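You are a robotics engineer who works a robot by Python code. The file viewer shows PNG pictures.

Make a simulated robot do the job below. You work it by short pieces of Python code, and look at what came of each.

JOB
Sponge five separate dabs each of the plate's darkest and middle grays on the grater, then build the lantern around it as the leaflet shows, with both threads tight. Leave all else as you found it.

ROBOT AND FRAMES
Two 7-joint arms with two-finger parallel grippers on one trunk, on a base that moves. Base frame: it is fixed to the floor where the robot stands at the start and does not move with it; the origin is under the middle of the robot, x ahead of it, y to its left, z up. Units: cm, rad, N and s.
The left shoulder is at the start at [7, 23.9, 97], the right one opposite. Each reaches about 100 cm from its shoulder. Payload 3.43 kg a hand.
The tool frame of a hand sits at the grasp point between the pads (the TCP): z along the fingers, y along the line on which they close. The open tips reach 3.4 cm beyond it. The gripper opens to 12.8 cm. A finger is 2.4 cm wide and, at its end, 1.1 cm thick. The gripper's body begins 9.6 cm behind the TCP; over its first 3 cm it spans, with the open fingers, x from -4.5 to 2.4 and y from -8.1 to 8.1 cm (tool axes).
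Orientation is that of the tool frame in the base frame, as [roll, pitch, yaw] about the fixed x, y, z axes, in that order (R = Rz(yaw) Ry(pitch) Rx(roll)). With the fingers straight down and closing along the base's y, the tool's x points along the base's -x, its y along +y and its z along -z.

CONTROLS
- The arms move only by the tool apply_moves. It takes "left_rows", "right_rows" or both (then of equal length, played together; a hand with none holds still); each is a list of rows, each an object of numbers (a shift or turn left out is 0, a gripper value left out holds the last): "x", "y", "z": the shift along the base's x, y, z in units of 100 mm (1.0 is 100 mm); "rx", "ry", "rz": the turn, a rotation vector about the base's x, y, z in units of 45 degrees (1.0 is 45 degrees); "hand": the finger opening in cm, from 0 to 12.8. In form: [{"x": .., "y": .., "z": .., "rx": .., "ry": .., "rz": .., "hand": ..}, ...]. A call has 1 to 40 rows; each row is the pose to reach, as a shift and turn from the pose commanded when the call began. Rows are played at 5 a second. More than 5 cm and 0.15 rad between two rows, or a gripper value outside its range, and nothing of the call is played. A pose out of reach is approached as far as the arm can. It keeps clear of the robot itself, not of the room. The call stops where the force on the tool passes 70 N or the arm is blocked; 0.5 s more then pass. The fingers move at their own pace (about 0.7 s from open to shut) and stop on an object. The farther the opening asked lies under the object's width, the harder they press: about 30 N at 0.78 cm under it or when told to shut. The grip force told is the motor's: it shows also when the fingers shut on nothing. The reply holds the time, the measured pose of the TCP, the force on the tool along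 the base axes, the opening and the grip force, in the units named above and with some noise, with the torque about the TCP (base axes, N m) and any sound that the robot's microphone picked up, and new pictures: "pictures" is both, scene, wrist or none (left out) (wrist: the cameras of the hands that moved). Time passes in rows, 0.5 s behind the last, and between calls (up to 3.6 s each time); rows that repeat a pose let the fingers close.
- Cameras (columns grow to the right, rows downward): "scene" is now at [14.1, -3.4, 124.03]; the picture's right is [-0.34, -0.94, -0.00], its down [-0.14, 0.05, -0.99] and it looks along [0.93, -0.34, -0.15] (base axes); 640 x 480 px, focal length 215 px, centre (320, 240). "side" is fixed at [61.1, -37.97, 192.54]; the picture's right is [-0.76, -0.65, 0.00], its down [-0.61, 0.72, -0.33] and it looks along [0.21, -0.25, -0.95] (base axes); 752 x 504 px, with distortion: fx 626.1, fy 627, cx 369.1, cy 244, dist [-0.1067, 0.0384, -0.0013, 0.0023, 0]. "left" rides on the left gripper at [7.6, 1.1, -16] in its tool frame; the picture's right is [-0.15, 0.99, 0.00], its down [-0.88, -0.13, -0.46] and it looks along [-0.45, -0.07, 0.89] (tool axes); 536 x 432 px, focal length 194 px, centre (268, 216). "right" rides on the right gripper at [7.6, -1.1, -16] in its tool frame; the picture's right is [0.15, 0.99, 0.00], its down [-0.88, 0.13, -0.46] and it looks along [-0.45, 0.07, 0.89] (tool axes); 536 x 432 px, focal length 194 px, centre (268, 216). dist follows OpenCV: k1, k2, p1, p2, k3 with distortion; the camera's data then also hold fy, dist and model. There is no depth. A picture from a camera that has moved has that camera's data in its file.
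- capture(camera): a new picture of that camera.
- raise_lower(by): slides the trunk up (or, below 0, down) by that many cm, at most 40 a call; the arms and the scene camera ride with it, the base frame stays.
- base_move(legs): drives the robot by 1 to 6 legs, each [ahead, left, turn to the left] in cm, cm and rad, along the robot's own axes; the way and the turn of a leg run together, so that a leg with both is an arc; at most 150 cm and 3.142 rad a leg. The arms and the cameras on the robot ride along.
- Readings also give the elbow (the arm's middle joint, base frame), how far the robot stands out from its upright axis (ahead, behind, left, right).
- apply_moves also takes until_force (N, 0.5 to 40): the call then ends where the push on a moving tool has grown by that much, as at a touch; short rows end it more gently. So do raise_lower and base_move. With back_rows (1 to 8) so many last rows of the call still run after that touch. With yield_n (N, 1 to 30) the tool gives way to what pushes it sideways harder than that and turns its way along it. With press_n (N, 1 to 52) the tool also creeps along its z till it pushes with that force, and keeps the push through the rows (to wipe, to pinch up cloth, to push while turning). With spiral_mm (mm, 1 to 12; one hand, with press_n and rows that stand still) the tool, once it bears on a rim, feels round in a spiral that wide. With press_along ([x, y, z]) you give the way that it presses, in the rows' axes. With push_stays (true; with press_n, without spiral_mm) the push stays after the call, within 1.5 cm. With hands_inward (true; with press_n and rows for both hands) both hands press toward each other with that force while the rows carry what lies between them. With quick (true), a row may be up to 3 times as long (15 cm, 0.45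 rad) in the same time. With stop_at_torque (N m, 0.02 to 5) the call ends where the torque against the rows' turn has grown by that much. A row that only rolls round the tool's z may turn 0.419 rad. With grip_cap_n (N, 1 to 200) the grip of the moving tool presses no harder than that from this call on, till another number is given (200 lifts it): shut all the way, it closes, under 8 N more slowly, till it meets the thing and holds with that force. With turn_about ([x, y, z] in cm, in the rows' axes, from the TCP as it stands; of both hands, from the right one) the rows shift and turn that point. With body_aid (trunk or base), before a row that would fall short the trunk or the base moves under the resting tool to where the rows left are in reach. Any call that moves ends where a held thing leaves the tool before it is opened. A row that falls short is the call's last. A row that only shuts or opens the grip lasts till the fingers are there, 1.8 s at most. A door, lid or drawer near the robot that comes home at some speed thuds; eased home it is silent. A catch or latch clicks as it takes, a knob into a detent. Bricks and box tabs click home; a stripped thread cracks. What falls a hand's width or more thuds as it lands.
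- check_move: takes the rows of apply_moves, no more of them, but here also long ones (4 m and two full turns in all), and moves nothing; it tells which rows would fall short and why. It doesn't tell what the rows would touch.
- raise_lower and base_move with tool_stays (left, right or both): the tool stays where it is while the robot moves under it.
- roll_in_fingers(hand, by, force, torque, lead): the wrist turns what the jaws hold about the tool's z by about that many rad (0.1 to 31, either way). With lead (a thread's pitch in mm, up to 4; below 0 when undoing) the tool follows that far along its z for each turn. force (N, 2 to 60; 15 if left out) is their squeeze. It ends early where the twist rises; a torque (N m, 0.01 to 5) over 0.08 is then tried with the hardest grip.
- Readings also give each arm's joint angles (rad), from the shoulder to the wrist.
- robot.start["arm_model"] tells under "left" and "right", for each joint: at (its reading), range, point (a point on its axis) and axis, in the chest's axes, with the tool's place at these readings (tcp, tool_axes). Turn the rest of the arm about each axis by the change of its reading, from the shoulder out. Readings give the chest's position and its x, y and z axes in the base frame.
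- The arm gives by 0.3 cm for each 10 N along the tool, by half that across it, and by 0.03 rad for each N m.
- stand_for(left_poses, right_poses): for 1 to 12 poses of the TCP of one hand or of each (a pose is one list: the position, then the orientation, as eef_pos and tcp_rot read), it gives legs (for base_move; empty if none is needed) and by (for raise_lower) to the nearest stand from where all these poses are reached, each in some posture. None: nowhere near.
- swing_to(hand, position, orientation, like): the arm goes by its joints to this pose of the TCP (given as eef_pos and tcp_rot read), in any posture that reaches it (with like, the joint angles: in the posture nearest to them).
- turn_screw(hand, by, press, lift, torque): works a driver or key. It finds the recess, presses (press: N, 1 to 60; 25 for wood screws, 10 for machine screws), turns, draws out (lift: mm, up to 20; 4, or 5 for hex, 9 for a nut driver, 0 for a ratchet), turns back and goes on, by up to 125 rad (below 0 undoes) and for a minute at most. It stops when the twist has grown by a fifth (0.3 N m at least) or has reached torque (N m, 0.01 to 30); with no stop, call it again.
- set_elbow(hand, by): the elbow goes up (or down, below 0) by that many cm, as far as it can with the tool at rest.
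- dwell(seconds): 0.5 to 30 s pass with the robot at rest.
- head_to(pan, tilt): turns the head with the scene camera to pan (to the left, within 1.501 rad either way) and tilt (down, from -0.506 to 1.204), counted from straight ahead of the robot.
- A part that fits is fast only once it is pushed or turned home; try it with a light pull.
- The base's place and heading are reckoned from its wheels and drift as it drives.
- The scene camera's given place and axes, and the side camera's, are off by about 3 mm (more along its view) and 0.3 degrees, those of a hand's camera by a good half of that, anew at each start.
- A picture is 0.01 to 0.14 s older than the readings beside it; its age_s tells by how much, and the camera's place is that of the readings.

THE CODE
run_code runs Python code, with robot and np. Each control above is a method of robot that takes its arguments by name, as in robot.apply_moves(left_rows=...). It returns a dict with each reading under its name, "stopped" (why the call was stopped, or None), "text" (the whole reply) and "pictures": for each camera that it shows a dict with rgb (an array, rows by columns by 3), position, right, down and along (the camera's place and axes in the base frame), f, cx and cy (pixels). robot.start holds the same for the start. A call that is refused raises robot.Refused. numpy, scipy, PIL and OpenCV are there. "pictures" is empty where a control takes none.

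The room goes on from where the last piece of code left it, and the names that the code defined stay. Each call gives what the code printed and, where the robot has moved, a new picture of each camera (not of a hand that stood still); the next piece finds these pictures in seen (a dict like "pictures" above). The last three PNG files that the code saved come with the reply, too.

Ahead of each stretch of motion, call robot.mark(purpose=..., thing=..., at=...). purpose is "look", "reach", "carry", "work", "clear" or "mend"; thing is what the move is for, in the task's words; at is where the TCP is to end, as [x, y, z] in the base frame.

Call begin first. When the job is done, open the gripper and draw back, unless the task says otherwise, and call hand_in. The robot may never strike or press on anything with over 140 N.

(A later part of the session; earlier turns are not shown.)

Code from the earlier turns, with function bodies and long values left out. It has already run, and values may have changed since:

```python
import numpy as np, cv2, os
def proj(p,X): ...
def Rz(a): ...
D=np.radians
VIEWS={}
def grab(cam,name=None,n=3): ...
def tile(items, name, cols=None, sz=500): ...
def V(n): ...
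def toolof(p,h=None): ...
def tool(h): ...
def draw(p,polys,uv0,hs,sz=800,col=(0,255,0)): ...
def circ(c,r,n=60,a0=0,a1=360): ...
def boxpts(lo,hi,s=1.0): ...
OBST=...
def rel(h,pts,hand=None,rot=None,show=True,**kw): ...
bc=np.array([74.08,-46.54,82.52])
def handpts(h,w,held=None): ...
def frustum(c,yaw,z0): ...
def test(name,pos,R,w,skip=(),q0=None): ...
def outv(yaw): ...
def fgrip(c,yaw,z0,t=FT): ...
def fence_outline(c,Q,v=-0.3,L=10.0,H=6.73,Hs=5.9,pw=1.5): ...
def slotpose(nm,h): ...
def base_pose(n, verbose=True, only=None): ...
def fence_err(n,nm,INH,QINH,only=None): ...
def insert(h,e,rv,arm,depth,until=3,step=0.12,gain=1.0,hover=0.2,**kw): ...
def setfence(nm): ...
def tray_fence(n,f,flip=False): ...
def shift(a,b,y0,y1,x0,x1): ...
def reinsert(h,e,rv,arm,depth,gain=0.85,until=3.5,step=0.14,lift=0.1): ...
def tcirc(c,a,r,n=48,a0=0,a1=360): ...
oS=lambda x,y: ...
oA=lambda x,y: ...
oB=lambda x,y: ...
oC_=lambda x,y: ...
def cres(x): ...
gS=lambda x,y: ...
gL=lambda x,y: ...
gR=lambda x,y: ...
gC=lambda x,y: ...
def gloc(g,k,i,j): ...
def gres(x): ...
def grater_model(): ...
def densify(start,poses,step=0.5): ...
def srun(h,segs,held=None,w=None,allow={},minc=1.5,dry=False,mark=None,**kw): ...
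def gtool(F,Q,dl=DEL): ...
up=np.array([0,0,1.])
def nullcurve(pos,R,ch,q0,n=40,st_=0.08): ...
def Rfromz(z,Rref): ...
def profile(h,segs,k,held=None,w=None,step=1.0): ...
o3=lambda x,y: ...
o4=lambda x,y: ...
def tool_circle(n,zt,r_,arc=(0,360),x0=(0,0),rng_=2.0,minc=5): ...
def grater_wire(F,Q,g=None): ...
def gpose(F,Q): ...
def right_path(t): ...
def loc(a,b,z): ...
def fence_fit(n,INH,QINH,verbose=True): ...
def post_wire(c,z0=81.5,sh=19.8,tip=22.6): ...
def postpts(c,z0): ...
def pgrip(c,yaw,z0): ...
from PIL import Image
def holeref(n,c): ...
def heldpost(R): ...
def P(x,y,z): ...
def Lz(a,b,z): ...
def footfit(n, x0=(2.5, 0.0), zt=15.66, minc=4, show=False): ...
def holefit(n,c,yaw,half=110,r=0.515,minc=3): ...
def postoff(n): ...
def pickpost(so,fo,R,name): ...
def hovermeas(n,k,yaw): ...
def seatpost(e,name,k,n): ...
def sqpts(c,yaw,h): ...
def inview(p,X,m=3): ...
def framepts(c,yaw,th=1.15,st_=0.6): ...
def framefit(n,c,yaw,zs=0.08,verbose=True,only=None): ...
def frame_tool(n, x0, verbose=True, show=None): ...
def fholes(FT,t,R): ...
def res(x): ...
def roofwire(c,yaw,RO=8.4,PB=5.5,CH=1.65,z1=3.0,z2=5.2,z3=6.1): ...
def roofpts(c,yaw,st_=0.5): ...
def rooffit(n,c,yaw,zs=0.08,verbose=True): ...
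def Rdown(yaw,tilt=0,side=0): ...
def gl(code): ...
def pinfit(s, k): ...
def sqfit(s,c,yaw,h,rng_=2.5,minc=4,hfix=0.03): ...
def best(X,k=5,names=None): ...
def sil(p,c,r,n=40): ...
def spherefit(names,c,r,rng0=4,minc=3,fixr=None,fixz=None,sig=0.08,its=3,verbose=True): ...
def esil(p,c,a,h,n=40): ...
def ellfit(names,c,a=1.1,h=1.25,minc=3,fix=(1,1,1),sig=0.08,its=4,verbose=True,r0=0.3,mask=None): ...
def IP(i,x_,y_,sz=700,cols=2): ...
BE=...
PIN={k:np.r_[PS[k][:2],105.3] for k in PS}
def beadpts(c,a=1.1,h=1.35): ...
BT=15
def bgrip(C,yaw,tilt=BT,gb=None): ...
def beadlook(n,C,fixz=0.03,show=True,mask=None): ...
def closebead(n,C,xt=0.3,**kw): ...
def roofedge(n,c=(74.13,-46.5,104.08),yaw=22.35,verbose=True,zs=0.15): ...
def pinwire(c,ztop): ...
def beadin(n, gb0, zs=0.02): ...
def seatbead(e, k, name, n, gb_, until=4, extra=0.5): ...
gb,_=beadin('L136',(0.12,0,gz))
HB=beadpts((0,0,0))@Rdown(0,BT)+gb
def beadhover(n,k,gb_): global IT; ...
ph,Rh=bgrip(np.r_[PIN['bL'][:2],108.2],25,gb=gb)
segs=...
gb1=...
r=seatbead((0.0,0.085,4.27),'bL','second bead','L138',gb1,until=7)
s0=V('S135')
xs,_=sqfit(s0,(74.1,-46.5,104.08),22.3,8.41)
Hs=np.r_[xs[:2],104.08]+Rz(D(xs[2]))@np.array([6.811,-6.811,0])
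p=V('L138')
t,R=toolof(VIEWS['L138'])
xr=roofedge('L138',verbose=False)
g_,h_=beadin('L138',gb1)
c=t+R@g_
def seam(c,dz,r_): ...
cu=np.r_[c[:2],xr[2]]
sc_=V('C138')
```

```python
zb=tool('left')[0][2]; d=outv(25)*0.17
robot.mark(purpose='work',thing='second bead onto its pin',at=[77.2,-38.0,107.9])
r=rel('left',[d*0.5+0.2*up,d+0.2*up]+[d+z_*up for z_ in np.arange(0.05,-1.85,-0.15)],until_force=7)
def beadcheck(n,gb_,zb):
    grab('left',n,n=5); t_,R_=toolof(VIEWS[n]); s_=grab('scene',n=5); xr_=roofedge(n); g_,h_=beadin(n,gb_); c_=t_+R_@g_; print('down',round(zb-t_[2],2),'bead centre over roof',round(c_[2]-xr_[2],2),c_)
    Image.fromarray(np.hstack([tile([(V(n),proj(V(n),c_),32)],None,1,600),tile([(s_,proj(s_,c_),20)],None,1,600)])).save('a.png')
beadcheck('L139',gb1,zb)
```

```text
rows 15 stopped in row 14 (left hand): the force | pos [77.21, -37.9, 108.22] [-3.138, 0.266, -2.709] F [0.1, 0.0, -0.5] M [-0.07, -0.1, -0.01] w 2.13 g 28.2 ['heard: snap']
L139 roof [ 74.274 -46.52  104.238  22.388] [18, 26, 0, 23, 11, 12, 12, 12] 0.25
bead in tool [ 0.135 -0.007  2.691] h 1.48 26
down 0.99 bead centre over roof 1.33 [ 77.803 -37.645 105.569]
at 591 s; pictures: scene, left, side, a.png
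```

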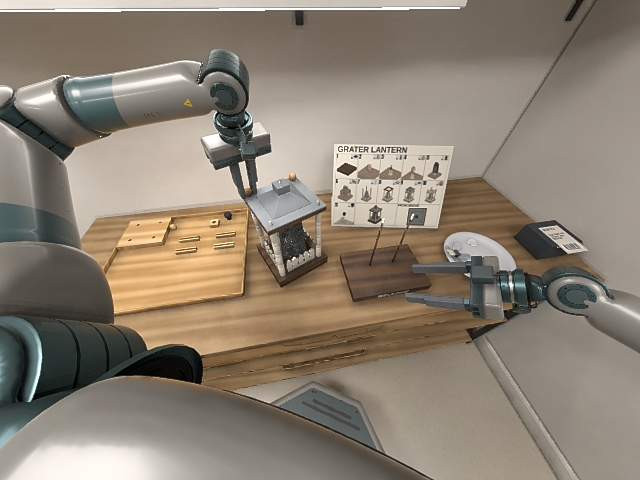

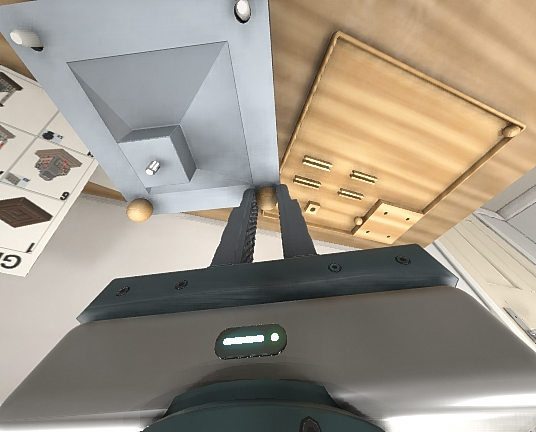

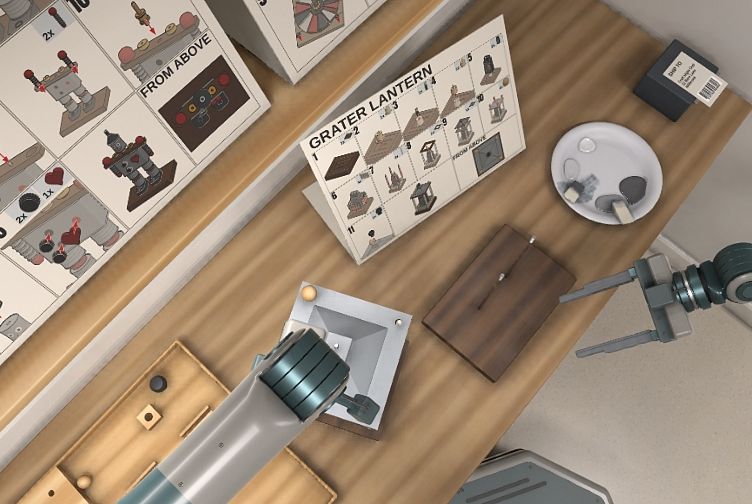

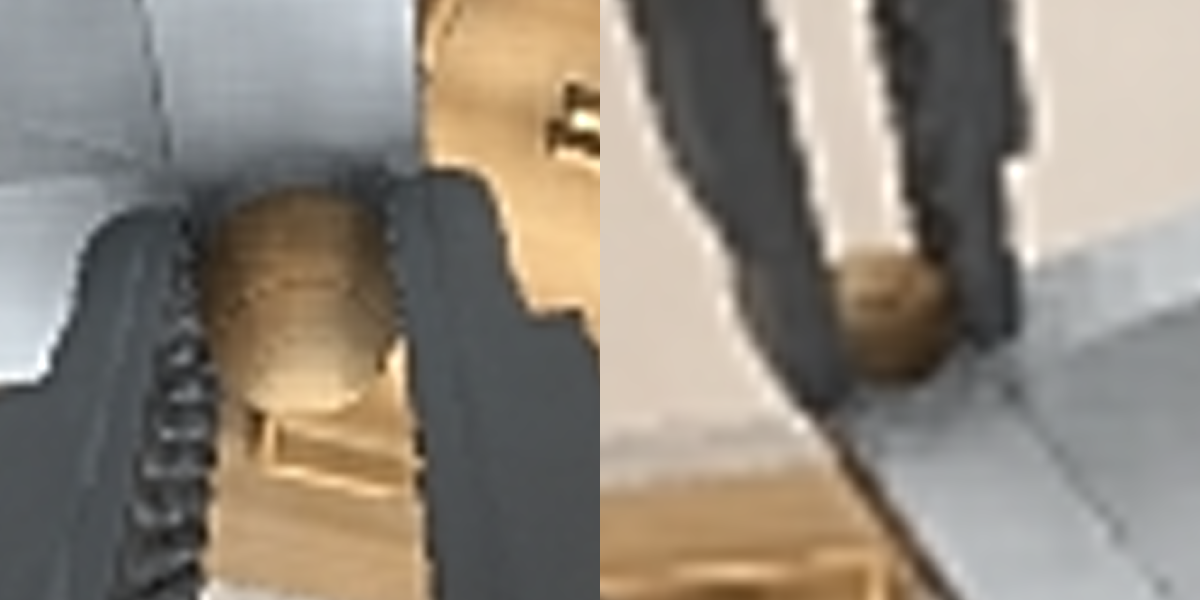

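```python
r=rel('left',[(0,0,0.13),(0,0,0.25),(0,0,0.25),(0,0,0.25)],until_force=4); print(r.get('left_mean force'))
OBST['bead_bL']=beadpts(np.r_[PIN['bL'][:2],105.2])
t,R=tool('left'); pb,Rb=bgrip(BE['b1'],90,12,gb=(-0.25,0,2.85)); t1=t-0.15*up
s1=[([(t1,R)],1,1),([(t1,R,3.4)],1,1),2,([(t1-R[:,2]*4.0,R,3.4)],2.4,2)]
s2=[([(P(77,-27,111),Rdown(35,BT),3.5,4),(P(85,-15,98),Rdown(65,13),3.7,8),(pb+6*up-P(0,0.8,0),Rb,3.7,3),(pb+1*up,Rb,3.7)],4,3),([(pb,Rb,3.7)],0.6,1),1]
for k in ('roof','bead_bL','shelf','b1','block','wall'): profile('left',s1+s2,k,None,None,step=4)
srun('left',s1+s2,allow={'roof':0.15,'bead_bL':0,'p_bL':0.1,'frame':0.5,'b1':0.6,'table':0.6,'block':0.35},minc=2.3,dry=True)
```

```text
rows 4 None | pos [77.27, -37.85, 108.2] [3.141, 0.261, -2.7] F [0.5, -0.4, -2.5] M [-0.13, -0.05, 0.01] w 2.13 g 28.4 []
[0.26, -0.31, -1.36]
roof [0.5, 0.5, 0.5, 0.5, 1.2, 2.5, 3.2, 3.6, 4.0, 4.3, 6.4, 8.8, 10.7, 12.5, 10.7, 10.2, 11.7, 13.7, 16.3, 19.5, 22.0, 22.5, 22.7, 22.7, 22.8, 22.8]
bead_bL [0.1, 0.6, 0.6, 0.6, 0.6, 1.8, 2.7, 2.1, 1.6, 3.8, 7.0, 9.4, 11.2, 11.1, 9.8, 10.3, 12.3, 14.5, 17.2, 20.3, 23.0, 23.6, 23.9, 24.0, 24.0, 24.0]
shelf [8.4, 8.4, 8.4, 8.4, 8.4, 8.4, 8.4, 8.2, 7.9, 7.5, 6.7, 5.3, 3.8, 4.6, 6.9, 9.1, 11.2, 13.1, 15.0, 16.7, 19.5, 21.9, 23.1, 23.6, 24.1, 24.1]
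b1 [43.4, 42.9, 42.9, 42.9, 43.6, 45.1, 45.8, 44.9, 43.1, 40.5, 37.7, 34.3, 30.8, 27.0, 23.1, 19.2, 15.4, 11.8, 8.7, 5.9, 3.3, 1.3, 0.7, 0.7, 0.7, 0.7]
block [42.4, 41.7, 41.7, 41.7, 42.4, 43.9, 44.6, 43.6, 41.6, 38.8, 35.6, 32.1, 28.5, 25.0, 21.5, 18.1, 14.8, 11.9, 9.3, 6.8, 3.7, 1.3, 0.4, 0.4, 0.4, 0.4]
wall [25.7, 25.7, 25.7, 25.7, 25.9, 26.4, 26.6, 26.4, 26.0, 25.4, 24.3, 22.5, 20.5, 18.5, 16.5, 14.4, 12.2, 9.8, 7.5, 5.2, 3.6, 3.5, 3.5, 3.5, 3.5, 3.5]
26 rows; clearance {'shelf': (3.8, (81, -21, 105)), 'p_bL': (0.1, (77, -38, 108)), 'frame': (0.9, (77, -38, 108)), 'roof': (0.5, (77, -38, 108)), 'bead_bL': (0.1, (77, -38, 108)), 'wall': (3.5, (96, -4, 83)), 'b1': (0.7, (96, -4, 83)), 'block': (0.4, (96, -4, 83)), 'table': (0.7, (96, -4, 83)), 'farwall': (2.5, (96, -4, 83))}
ok (dry)
at 592 s; pictures: scene, side
```

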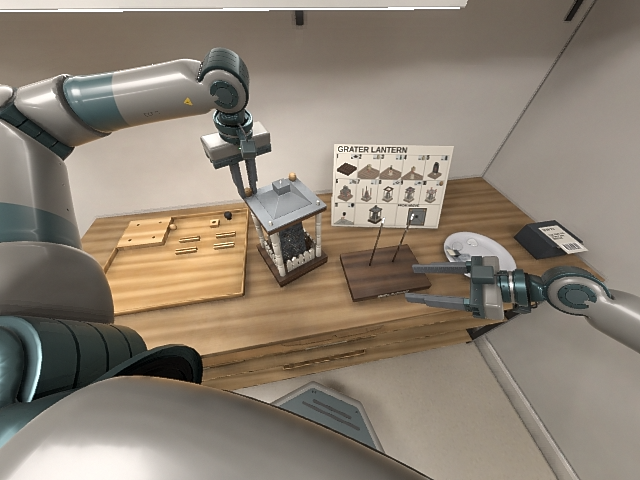

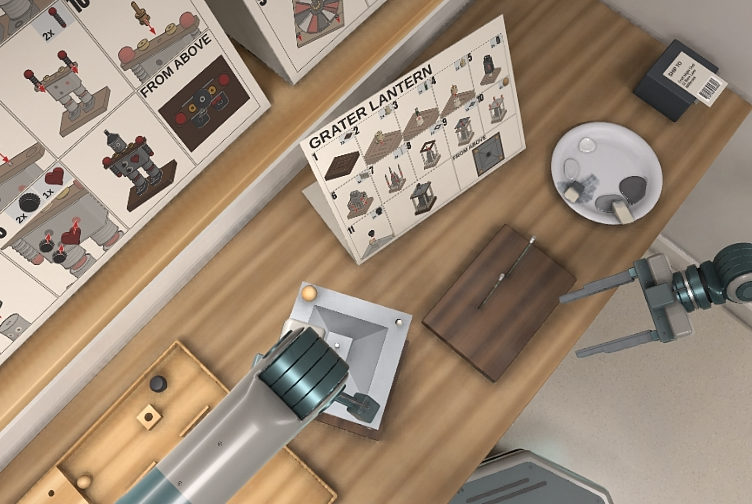

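```python
s1=[([(t1,R)],1,1),([(t1,R,3.4)],1,1),2,([(t1-R[:,2]*5.0,R,3.4)],2.6,2)]
s2=[([(P(76,-28,112.8),Rdown(33,BT),3.5,4),(P(84.5,-15,98),Rdown(65,13),3.7,8),(pb+6*up-P(0,0.8,0),Rb,3.7,3),(pb+1*up-P(0,0.1,0),Rb,3.7)],4,3),([(pb,Rb,3.7)],0.6,1),1]
r=srun('left',s1,allow={'roof':0.15,'bead_bL':0,'p_bL':0.05,'frame':0.5},minc=2.3,mark=('clear','second bead'))
if r: r=srun('left',s2,allow={'b1':0.6,'table':0.6,'block':0.35},minc=2.3,mark=('reach','third bead'))
if r:
    grab('left','L140',n=5); grab('side','S140',n=6); grab('scene','C140',n=6); C=beadlook('L140',BE['b1'])
    print('roof from above',sqfit(V('S140'),(74.1,-46.5,104.08),22.3,8.41))
    Image.fromarray(tile([(V('S140'),proj(V('S140'),bc+21*up),90),(V('C140'),proj(V('C140'),bc+14*up),60)],None,2,600)).save('b.png')
```

```text
7 rows; clearance {'p_bL': (0.1, (77, -38, 108)), 'frame': (0.9, (77, -38, 108)), 'roof': (0.5, (77, -38, 108)), 'bead_bL': (0.1, (77, -38, 108))}
None [76.08, -38.41, 112.82] [3.141, 0.261, -2.7] F [0.5, -0.7, 0.0] w 3.42 q [1.984, 1.038, -1.609, 2.138, -1.454, 1.854, -1.066] elb [70.59, -7.8, 129.7] []
19 rows; clearance {'shelf': (3.8, (80, -21, 105)), 'bead_bL': (2.9, (76, -35, 113)), 'wall': (3.5, (96, -4, 83)), 'b1': (0.7, (96, -4, 83)), 'block': (0.4, (96, -4, 83)), 'table': (0.7, (96, -4, 83)), 'farwall': (2.5, (96, -4, 83))}
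None [96.39, -3.7, 83.64] [3.141, 0.212, -1.57] F [0.1, 0.3, -0.2] w 3.67 q [1.503, 1.325, -1.873, 1.223, -1.656, 1.316, -1.07] elb [66.18, 1.91, 118.22] []
[96.518 -2.953 80.752  1.148  1.38 ] [35] 0.018
bead in tool [-0.168 -0.048  3.018] tool [96.477 -3.757 83.665]
roof from above (array([ 74.19 , -46.54 ,  22.393,   8.42 ]), [24, 23, 24, 24])
at 599 s; pictures: scene, left, side, a.png, b.png
```

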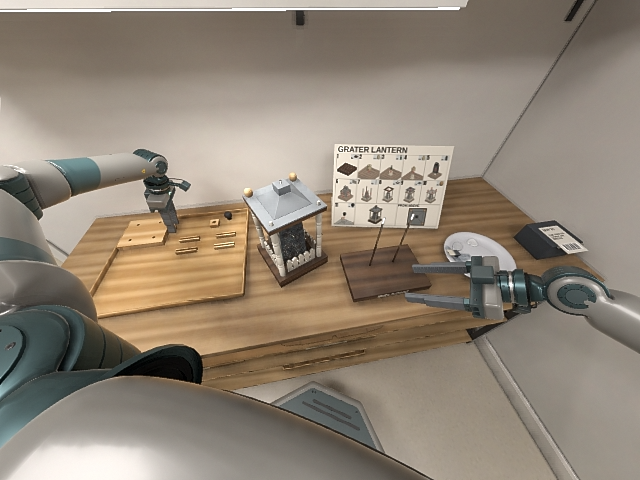

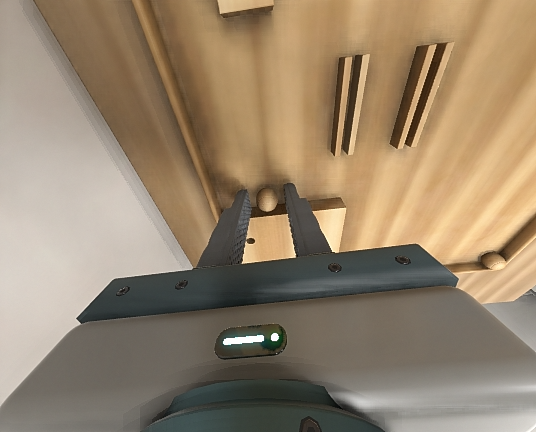

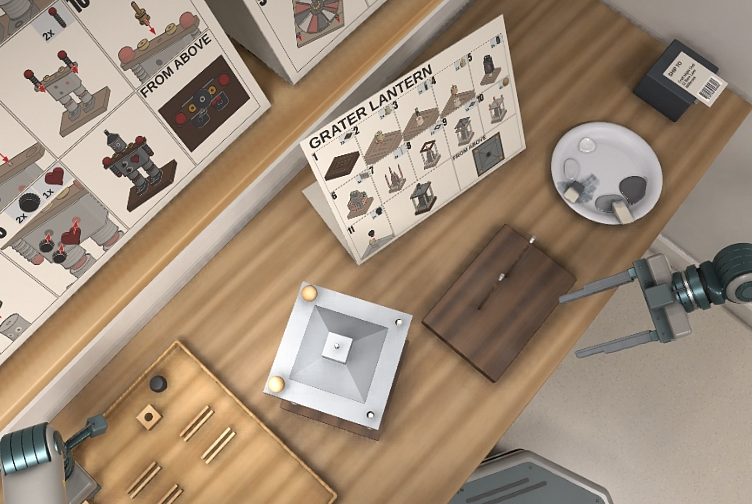

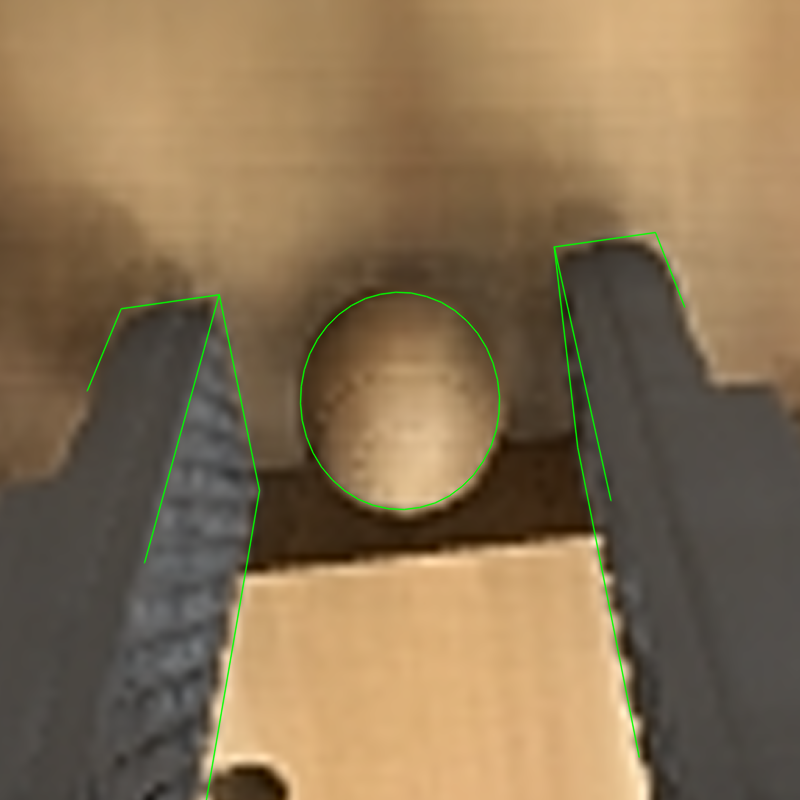

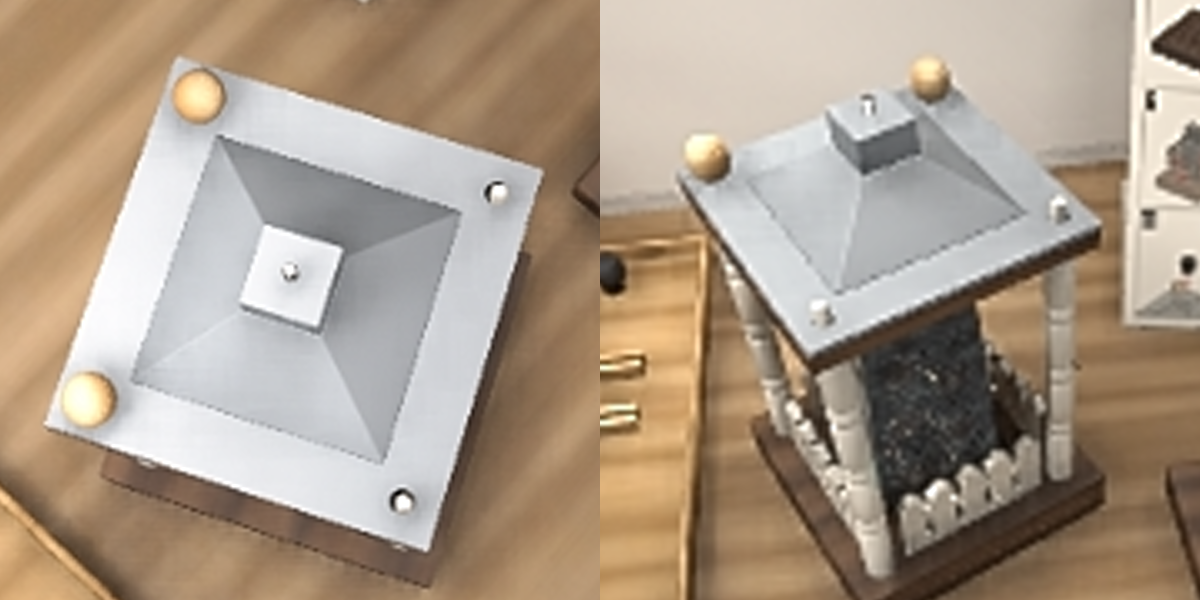

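```python
t,R=toolof(VIEWS['L140']); d=R[:,1]*(-0.04); d[2]=-0.2
r=rel('left',[d]*6,hand=[3.3,2.9,2.4,1.9,1.3,1.3])
assert 2.0<r['left_width']<2.35 and not r['stopped']
grab('left','L141',n=5); tz=np.mean([toolof(VIEWS['L141'])[0][2],toolof(VIEWS['L140'])[0][2]-0.2,r['left_eef_pos'][2],83.44]); gz=((tz-80.75)+0.17*np.sin(D(12)))/np.cos(D(12)); print(tz,gz)
gb,_=beadin('L141',(-0.15,0,gz)); OBST.pop('b1',None); HB=beadpts((0,0,0))@Rdown(0,12)+gb
t,R=tool('left'); ph,Rh=bgrip(np.r_[PIN['bR'][:2]+outv(67)[:2]*0.15,108.4],67,12,gb=gb)
segs=[([(t+5*up-P(0,0.6,0),R,None,3),(P(80,-14,100),Rdown(80,12),None,8),(P(69.5,-29,115),Rdown(70,12),None,5),(P(68.6,-50,114.6),Rh,None,4),(ph+1.2*up,Rh,None,1),(ph,Rh)],3.9,4),1]
for k in ('roof','bead_bL','p_bN','shelf'): profile('left',segs,k,HB,2.2,step=4)
r=srun('left',segs,HB,2.2,allow={'table':0.3,'block':0.25,'p_bR':1.2},minc=2.5,mark=('carry','third bead'))
if r: grab('left','L142',n=6); xr,gb1,c,Hk=beadhover('L142','bR',gb)
```

```text
rows 6 None | pos [96.29, -3.75, 83.37] [-3.14, 0.211, -1.57] F [-0.1, -0.2, -0.9] M [0.02, -0.01, 0.0] w 2.17 g 28.8 []
83.42463174605103 2.77051922578661
bead in tool [-0.329  0.011  2.771] h 1.35 29
roof [22.6, 22.3, 21.2, 18.6, 16.1, 13.9, 12.5, 11.8, 11.7, 12.9, 14.1, 12.5, 11.2, 10.5, 9.5, 8.1, 7.2, 4.1, 2.2, 2.5, 3.2, 4.4, 4.1, 3.2, 3.2]
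bead_bL [23.8, 23.4, 22.2, 19.5, 17.0, 14.8, 13.1, 11.9, 11.1, 11.5, 13.0, 13.0, 11.6, 10.4, 9.4, 8.3, 7.7, 8.0, 9.7, 12.2, 14.7, 16.4, 17.5, 17.4, 17.4]
p_bN [36.3, 36.1, 35.1, 32.3, 29.3, 26.4, 23.6, 21.1, 19.0, 17.7, 17.1, 17.5, 18.5, 16.7, 14.1, 11.1, 8.3, 6.3, 6.0, 6.9, 8.5, 10.3, 11.4, 11.2, 11.2]
shelf [23.2, 21.4, 18.9, 16.7, 14.8, 12.9, 10.9, 8.8, 6.7, 5.3, 5.3, 6.6, 8.1, 9.6, 10.5, 10.6, 10.8, 11.0, 11.2, 11.4, 11.5, 11.3, 11.0, 11.0, 11.0]
25 rows; clearance {'wall': (3.4, (96, -4, 84)), 'block': (0.4, (96, -4, 84)), 'farwall': (3.1, (96, -4, 84)), 'table': (0.9, (96, -4, 84)), 'roof': (2.2, (69, -44, 115)), 'frame': (3.6, (70, -56, 111)), 'p_bR': (1.9, (70, -56, 111))}
NOT RUN: {'roof': (2.2, 138)} every row is in reach 29.3
at 601 s; pictures: scene, left, side
```

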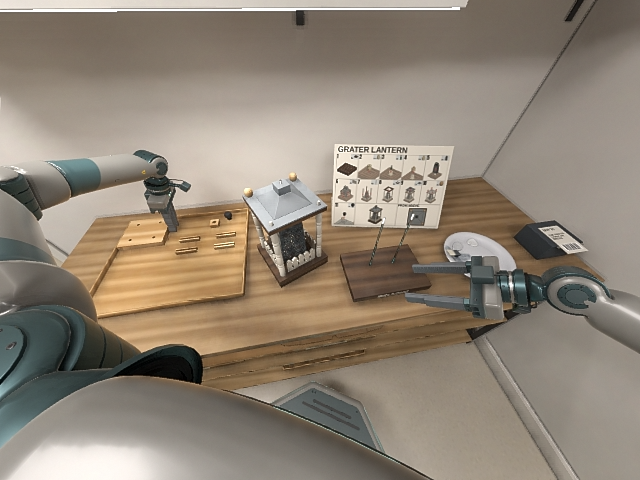

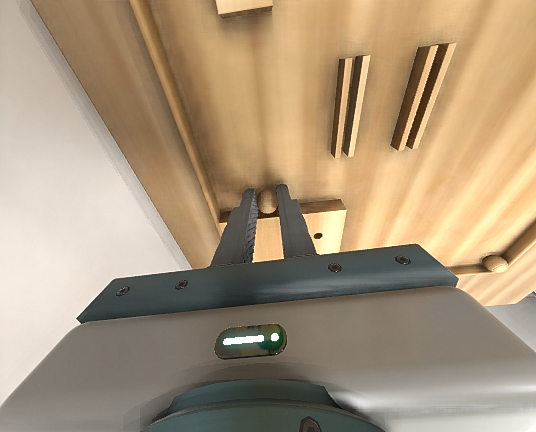

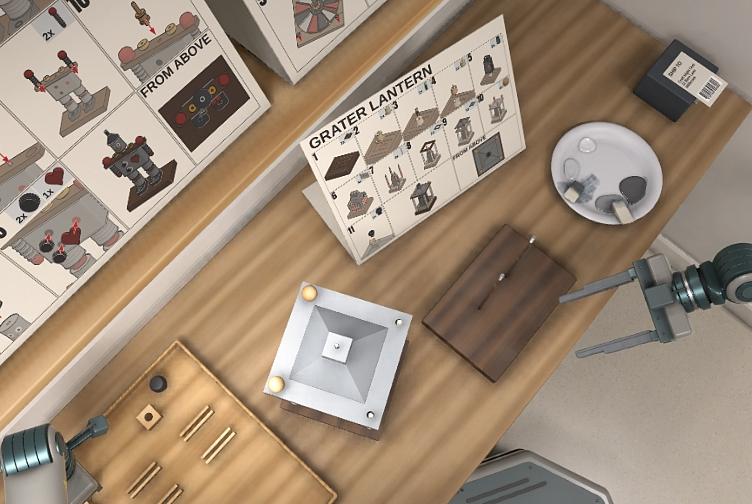

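```python
segs=[([(t+5*up-P(0,0.6,0),R,None,3),(P(80,-14,100),Rdown(80,12),None,8),(P(69,-29,115.8),Rdown(70,12),None,5),(P(68.2,-51,115.6),Rh,None,4),(ph+1.2*up,Rh,None,1),(ph,Rh)],3.9,4),1]
r=srun('left',segs,HB,2.2,allow={'table':0.3,'block':0.25,'p_bR':1.2},minc=2.8,mark=('carry','third bead'))
if r: grab('left','L142',n=6); xr,gb1,c,Hk=beadhover('L142','bR',gb)
```

```text
25 rows; clearance {'wall': (3.4, (96, -4, 84)), 'block': (0.4, (96, -4, 84)), 'farwall': (3.1, (96, -4, 84)), 'table': (0.9, (96, -4, 84)), 'roof': (3.2, (70, -56, 111)), 'frame': (3.6, (70, -56, 111)), 'p_bR': (1.9, (70, -56, 111))}
None [69.87, -56.46, 111.02] [3.136, 0.215, -1.973] F [0.4, -0.5, -0.4] w 2.17 q [2.039, 0.543, -1.822, 1.862, -1.222, 1.674, -0.166] elb [72.96, -27.22, 136.9] []
L142 roof [ 74.127 -46.488 104.151  22.477] [2, 21, 22, 5, 0, 0, 0, 0] 0.08
bead in tool [-0.257 -0.004  2.771] h 1.52 33
hole-bead [ 0.14   0.19  -4.187] tip-bead [0.132 0.3  ]
at 607 s; pictures: scene, left, side, a.png
```

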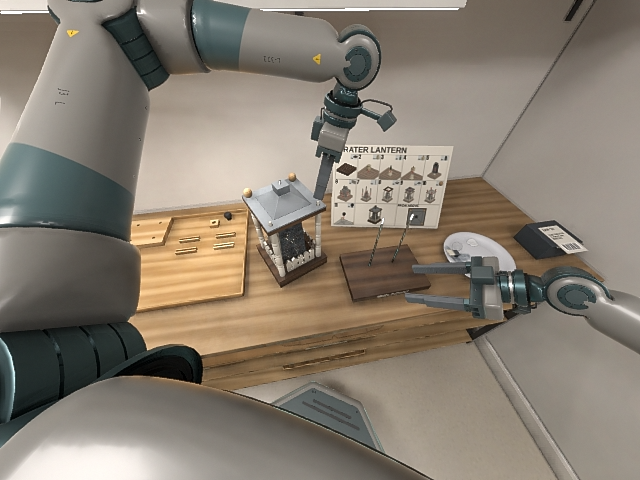

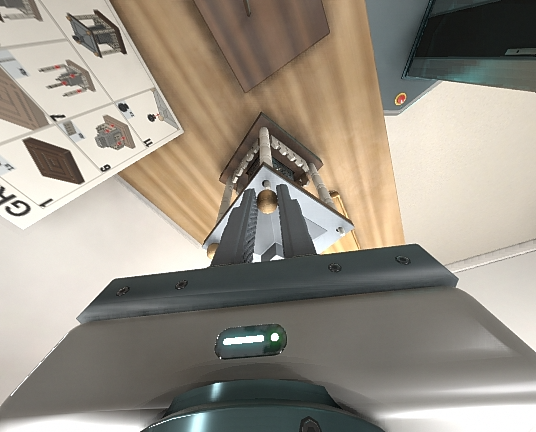

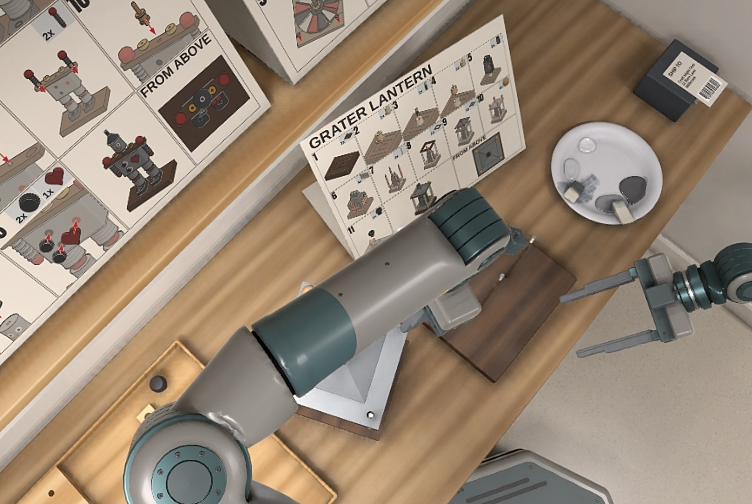

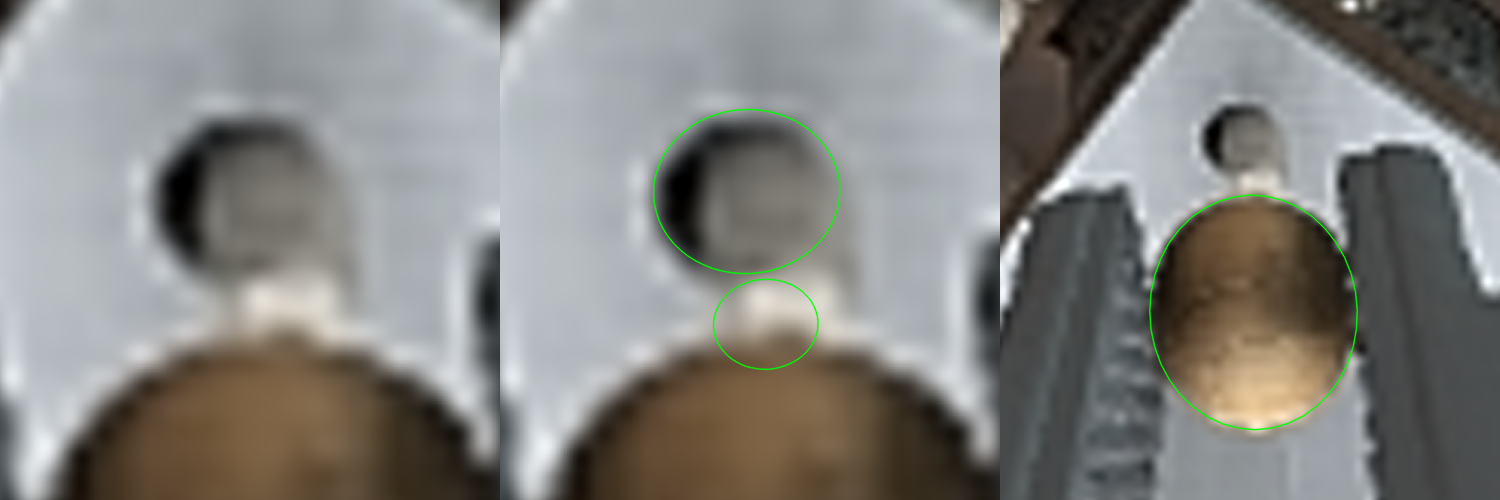

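```python
r=seatbead((0.0,0.2,4.19),'bR','third bead','L143',gb1,until=7,extra=0.45)
```

```text
rows 14 None | pos [69.95, -56.14, 107.94] [3.138, 0.215, -1.973] F [0.2, 0.9, 5.7] M [0.05, -0.03, 0.01] w 2.17 g 29.3 ['heard: snap']
L143 roof [ 74.109 -46.388 104.08   22.591] [0, 18, 18, 0, 0, 0, 0, 0] 0.01
bead in tool [-0.293  0.027  2.771] h 1.45 31
down 2.89 of 3.04 bead centre over roof 1.38 [ 70.191 -55.245 105.46 ]
at 610 s; pictures: scene, left, side, a.png
```

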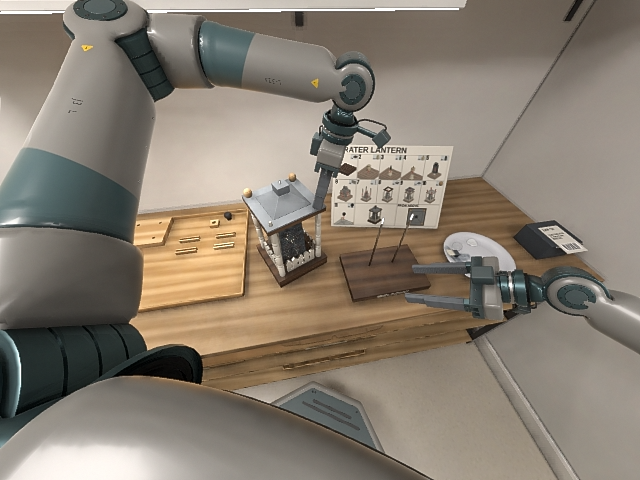

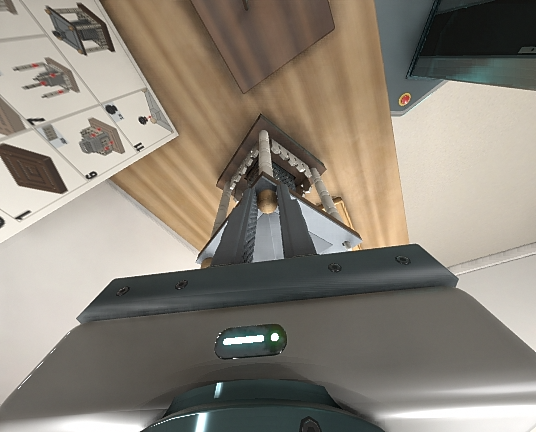

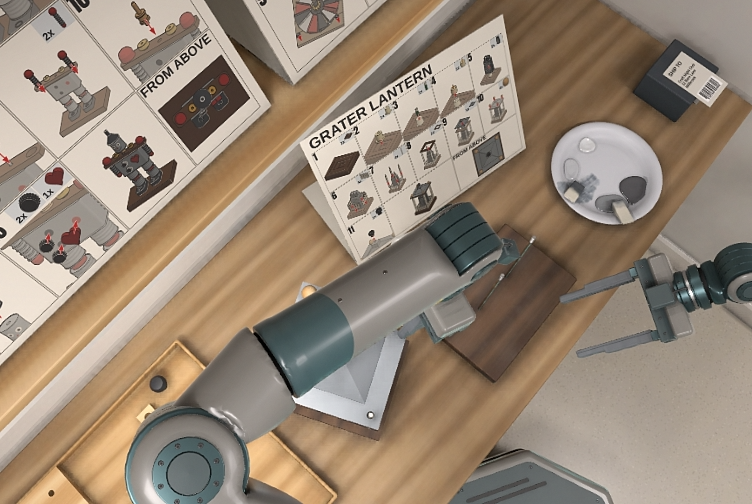

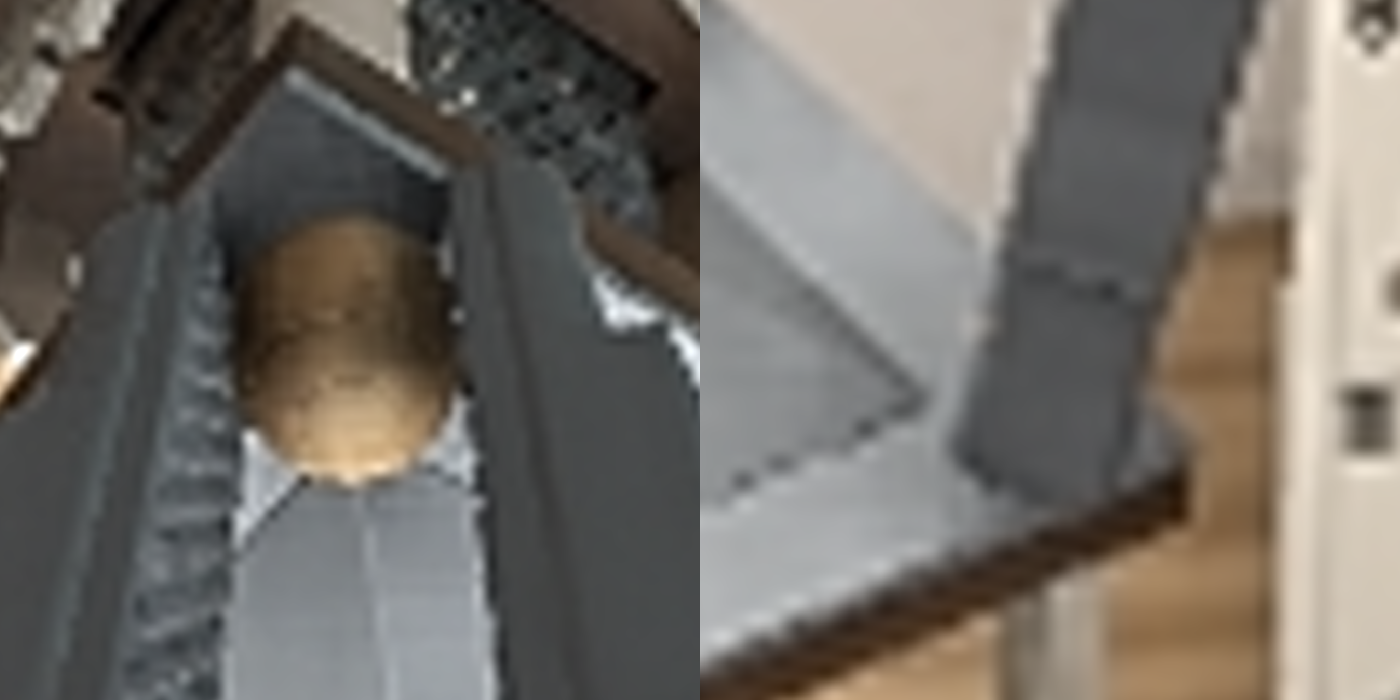

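```python
r=rel('left',[(0,0,0.25),(0,0,0.45),(0,0,0.45),(0,0,0.45)]); print(r.get('left_mean force'))
OBST['bead_bR']=beadpts(np.r_[PIN['bR'][:2],105.2])
nm=['L122','L121','L60','L140','L141','L100','L138']
x=ellfit(nm,np.array([64.9,13.7,80.62]),1.12,1.38,fix=(0.03,0.01,0.03),r0=0.12)
def wallw(p):
    o_=[]
    for xa,ya,z_ in ((63.55,14.9,79.6),(63.55,14.9,81.05),(63.12,15.33,81.05)):
        o_.append(np.vstack([np.linspace([xa,10,z_],[xa,ya,z_],6),np.linspace([xa,ya,z_],[68.5,ya,z_],6)]))
    return o_
ims=[draw(V(n),[esil(V(n),x[:3]+x[5+3*i:8+3*i],x[3],x[4])]+[w_+x[5+3*i:8+3*i] for w_ in wallw(V(n))],proj(V(n),x[:3]),3.2*194/((x[:3]-V(n)['position'])@V(n)['along']),480) for i,n in enumerate(nm[:6])]
Image.fromarray(np.vstack([np.hstack(ims[:3]),np.hstack(ims[3:])])).save('a.png')
```

```text
rows 4 None | pos [70.1, -56.01, 107.92] [3.137, 0.213, -1.974] F [-0.6, 0.4, 1.1] M [-0.05, 0.01, -0.01] w 2.17 g 28.5 []
[-0.12, -0.15, 0.79]
[64.896 13.761 80.603  1.122  1.366] [37, 37, 40, 36, 37, 34, 37] 0.02
at 611 s; pictures: scene, side, a.png
```

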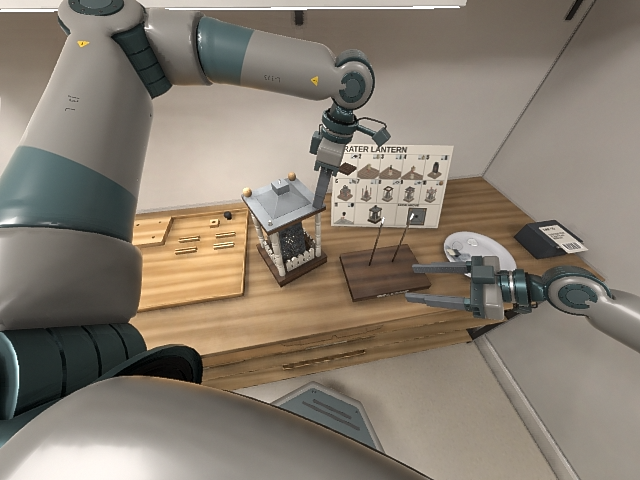

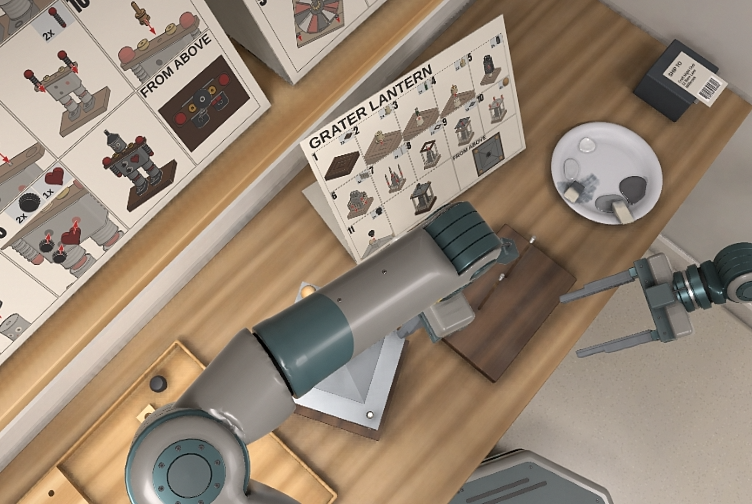

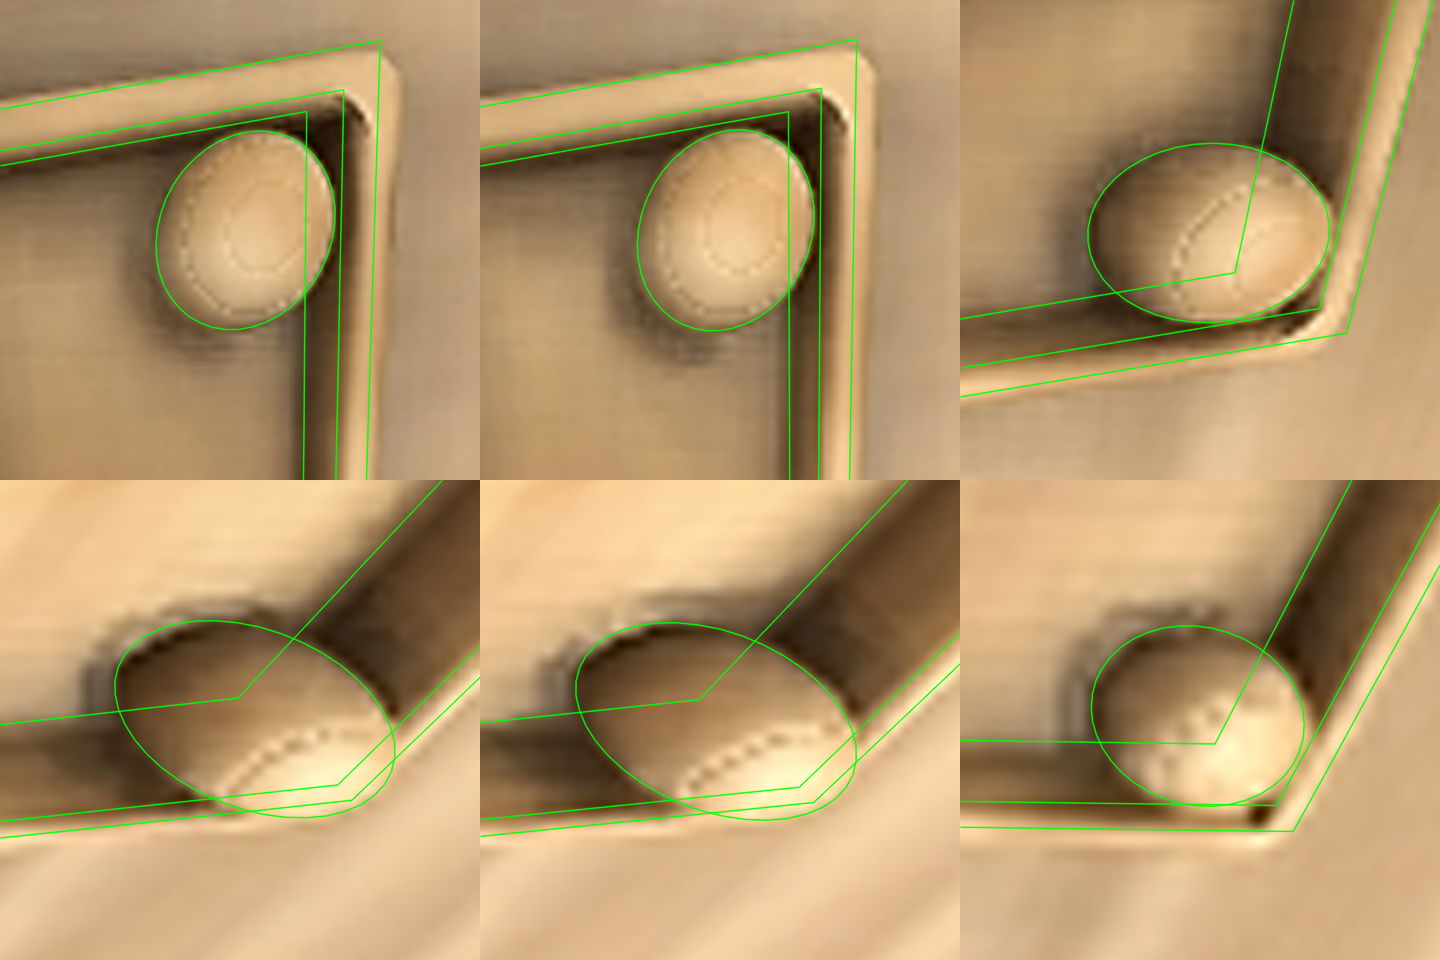

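```python
r=rel('left',[(0,0,0.15),(0,0,0.28),(0,0,0.28),(0,0,0.28)]); print(r.get('left_mean force'))
BE['b4']=np.array([64.9,13.76,80.6]); OBST['b4']=beadpts(BE['b4']+0.0*up)
OBST['nearwall']=boxpts([63.15,-29.5,79.6],[63.6,15.5,81.05],0.15); OBST['leftwall']=boxpts([63.15,15.08,79.6],[102,15.5,81.05],0.15)
AL=10; R4=Rdown(90,0,AL); print(np.round(R4,3))
# centre of the fingertips' end plane, 0.35 cm to the camera side of the bead
z0tip=80.87; tipc=np.array([BE['b4'][0],BE['b4'][1]-0.3,z0tip]); p4=tipc-R4[:,2]*3.4; print(p4)
t,R=tool('left'); t1=t-0.15*up
s1=[([(t1,R)],1,1),([(t1,R,3.4)],1,1),2,([(t1-R[:,2]*6.0,R,3.4)],2.8,2)]
s2=[([(P(68,-50,115.6),Rdown(68,11),3.4,3),(P(68,-28,115),Rdown(75,8),3.4,7),(P(67,4,98),Rdown(88,1,8),3.3,7),(p4+5*up,R4,3.2,2),(p4+0.7*up,R4,3.2)],4,4),1]
for k in ('roof','bead_bR','p_bN','b4','nearwall','leftwall'): profile('left',s1+s2,k,None,None,step=4)
srun('left',s1+s2,allow={'roof':0.15,'bead_bR':0,'p_bR':0.05,'frame':0.5,'b4':0.3,'table':0.6,'nearwall':0.35,'leftwall':0.35},minc=2.3,dry=True)
```

```text
rows 4 None | pos [70.01, -55.98, 108.16] [3.136, 0.212, -1.975] F [0.3, -0.1, -1.0] M [-0.03, 0.0, 0.0] w 2.17 g 28.8 []
[-0.13, -0.14, -1.38]
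[[-0.    -0.985 -0.174]
 [-1.     0.     0.   ]
 [ 0.     0.174 -0.985]]
[65.49  13.46  84.218]
roof [0.4, 0.5, 0.5, 0.5, 1.4, 3.4, 5.4, 6.4, 6.5, 5.5, 3.9, 3.3, 3.0, 5.2, 7.7, 8.9, 10.9, 13.3, 15.9, 18.9, 21.3, 22.7, 24.1, 25.9, 28.1, 30.5, 33.0, 35.6, 38.3, 39.5, 39.5, 39.5, 39.5]
bead_bR [0.1, 0.6, 0.6, 0.6, 0.6, 1.8, 3.6, 4.5, 4.4, 4.4, 5.5, 7.9, 10.9, 14.3, 17.9, 21.6, 25.2, 27.4, 28.8, 30.6, 32.7, 35.2, 37.9, 40.9, 44.0, 47.0, 50.0, 52.9, 55.8, 57.1, 57.2, 57.2, 57.2]
p_bN [11.0, 10.3, 10.3, 10.3, 10.5, 11.1, 12.0, 12.6, 11.9, 10.5, 8.8, 7.3, 6.6, 7.0, 9.0, 11.8, 14.7, 17.8, 20.9, 22.2, 23.3, 25.0, 27.3, 29.9, 32.7, 35.6, 38.4, 41.1, 43.7, 44.9, 45.0, 45.0, 45.0]
b4 [70.6, 70.2, 70.2, 70.2, 70.7, 71.8, 72.9, 73.4, 72.7, 71.2, 68.9, 65.7, 62.3, 58.9, 55.6, 52.2, 48.7, 45.1, 41.4, 37.6, 33.9, 30.2, 26.5, 22.9, 19.3, 15.8, 12.1, 8.6, 5.2, 2.8, 1.1, 0.6, 0.6]
nearwall [34.4, 34.0, 34.0, 34.0, 34.8, 36.5, 38.2, 39.0, 38.6, 37.8, 36.7, 35.1, 33.4, 32.2, 31.3, 30.5, 29.7, 28.4, 26.8, 25.0, 23.2, 21.4, 19.6, 17.8, 15.9, 13.8, 11.5, 9.0, 6.3, 3.7, 1.8, 0.8, 0.8]
leftwall [72.7, 72.3, 72.3, 72.3, 72.8, 73.9, 75.0, 75.6, 74.8, 73.3, 71.0, 67.8, 64.3, 60.9, 57.6, 54.2, 50.7, 47.1, 43.3, 39.5, 35.8, 32.1, 28.4, 24.6, 20.8, 17.0, 13.2, 9.5, 5.9, 3.0, 1.1, 0.4, 0.4]
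33 rows; clearance {'p_bR': (0.1, (70, -56, 108)), 'frame': (0.8, (70, -56, 108)), 'roof': (0.4, (70, -56, 108)), 'bead_bR': (0.1, (70, -56, 108)), 'b4': (0.6, (65, 13, 85)), 'nearwall': (0.8, (65, 13, 85)), 'leftwall': (0.4, (65, 13, 85)), 'table': (1.9, (65, 13, 85))}
ok (dry)
at 612 s; pictures: scene, side
```

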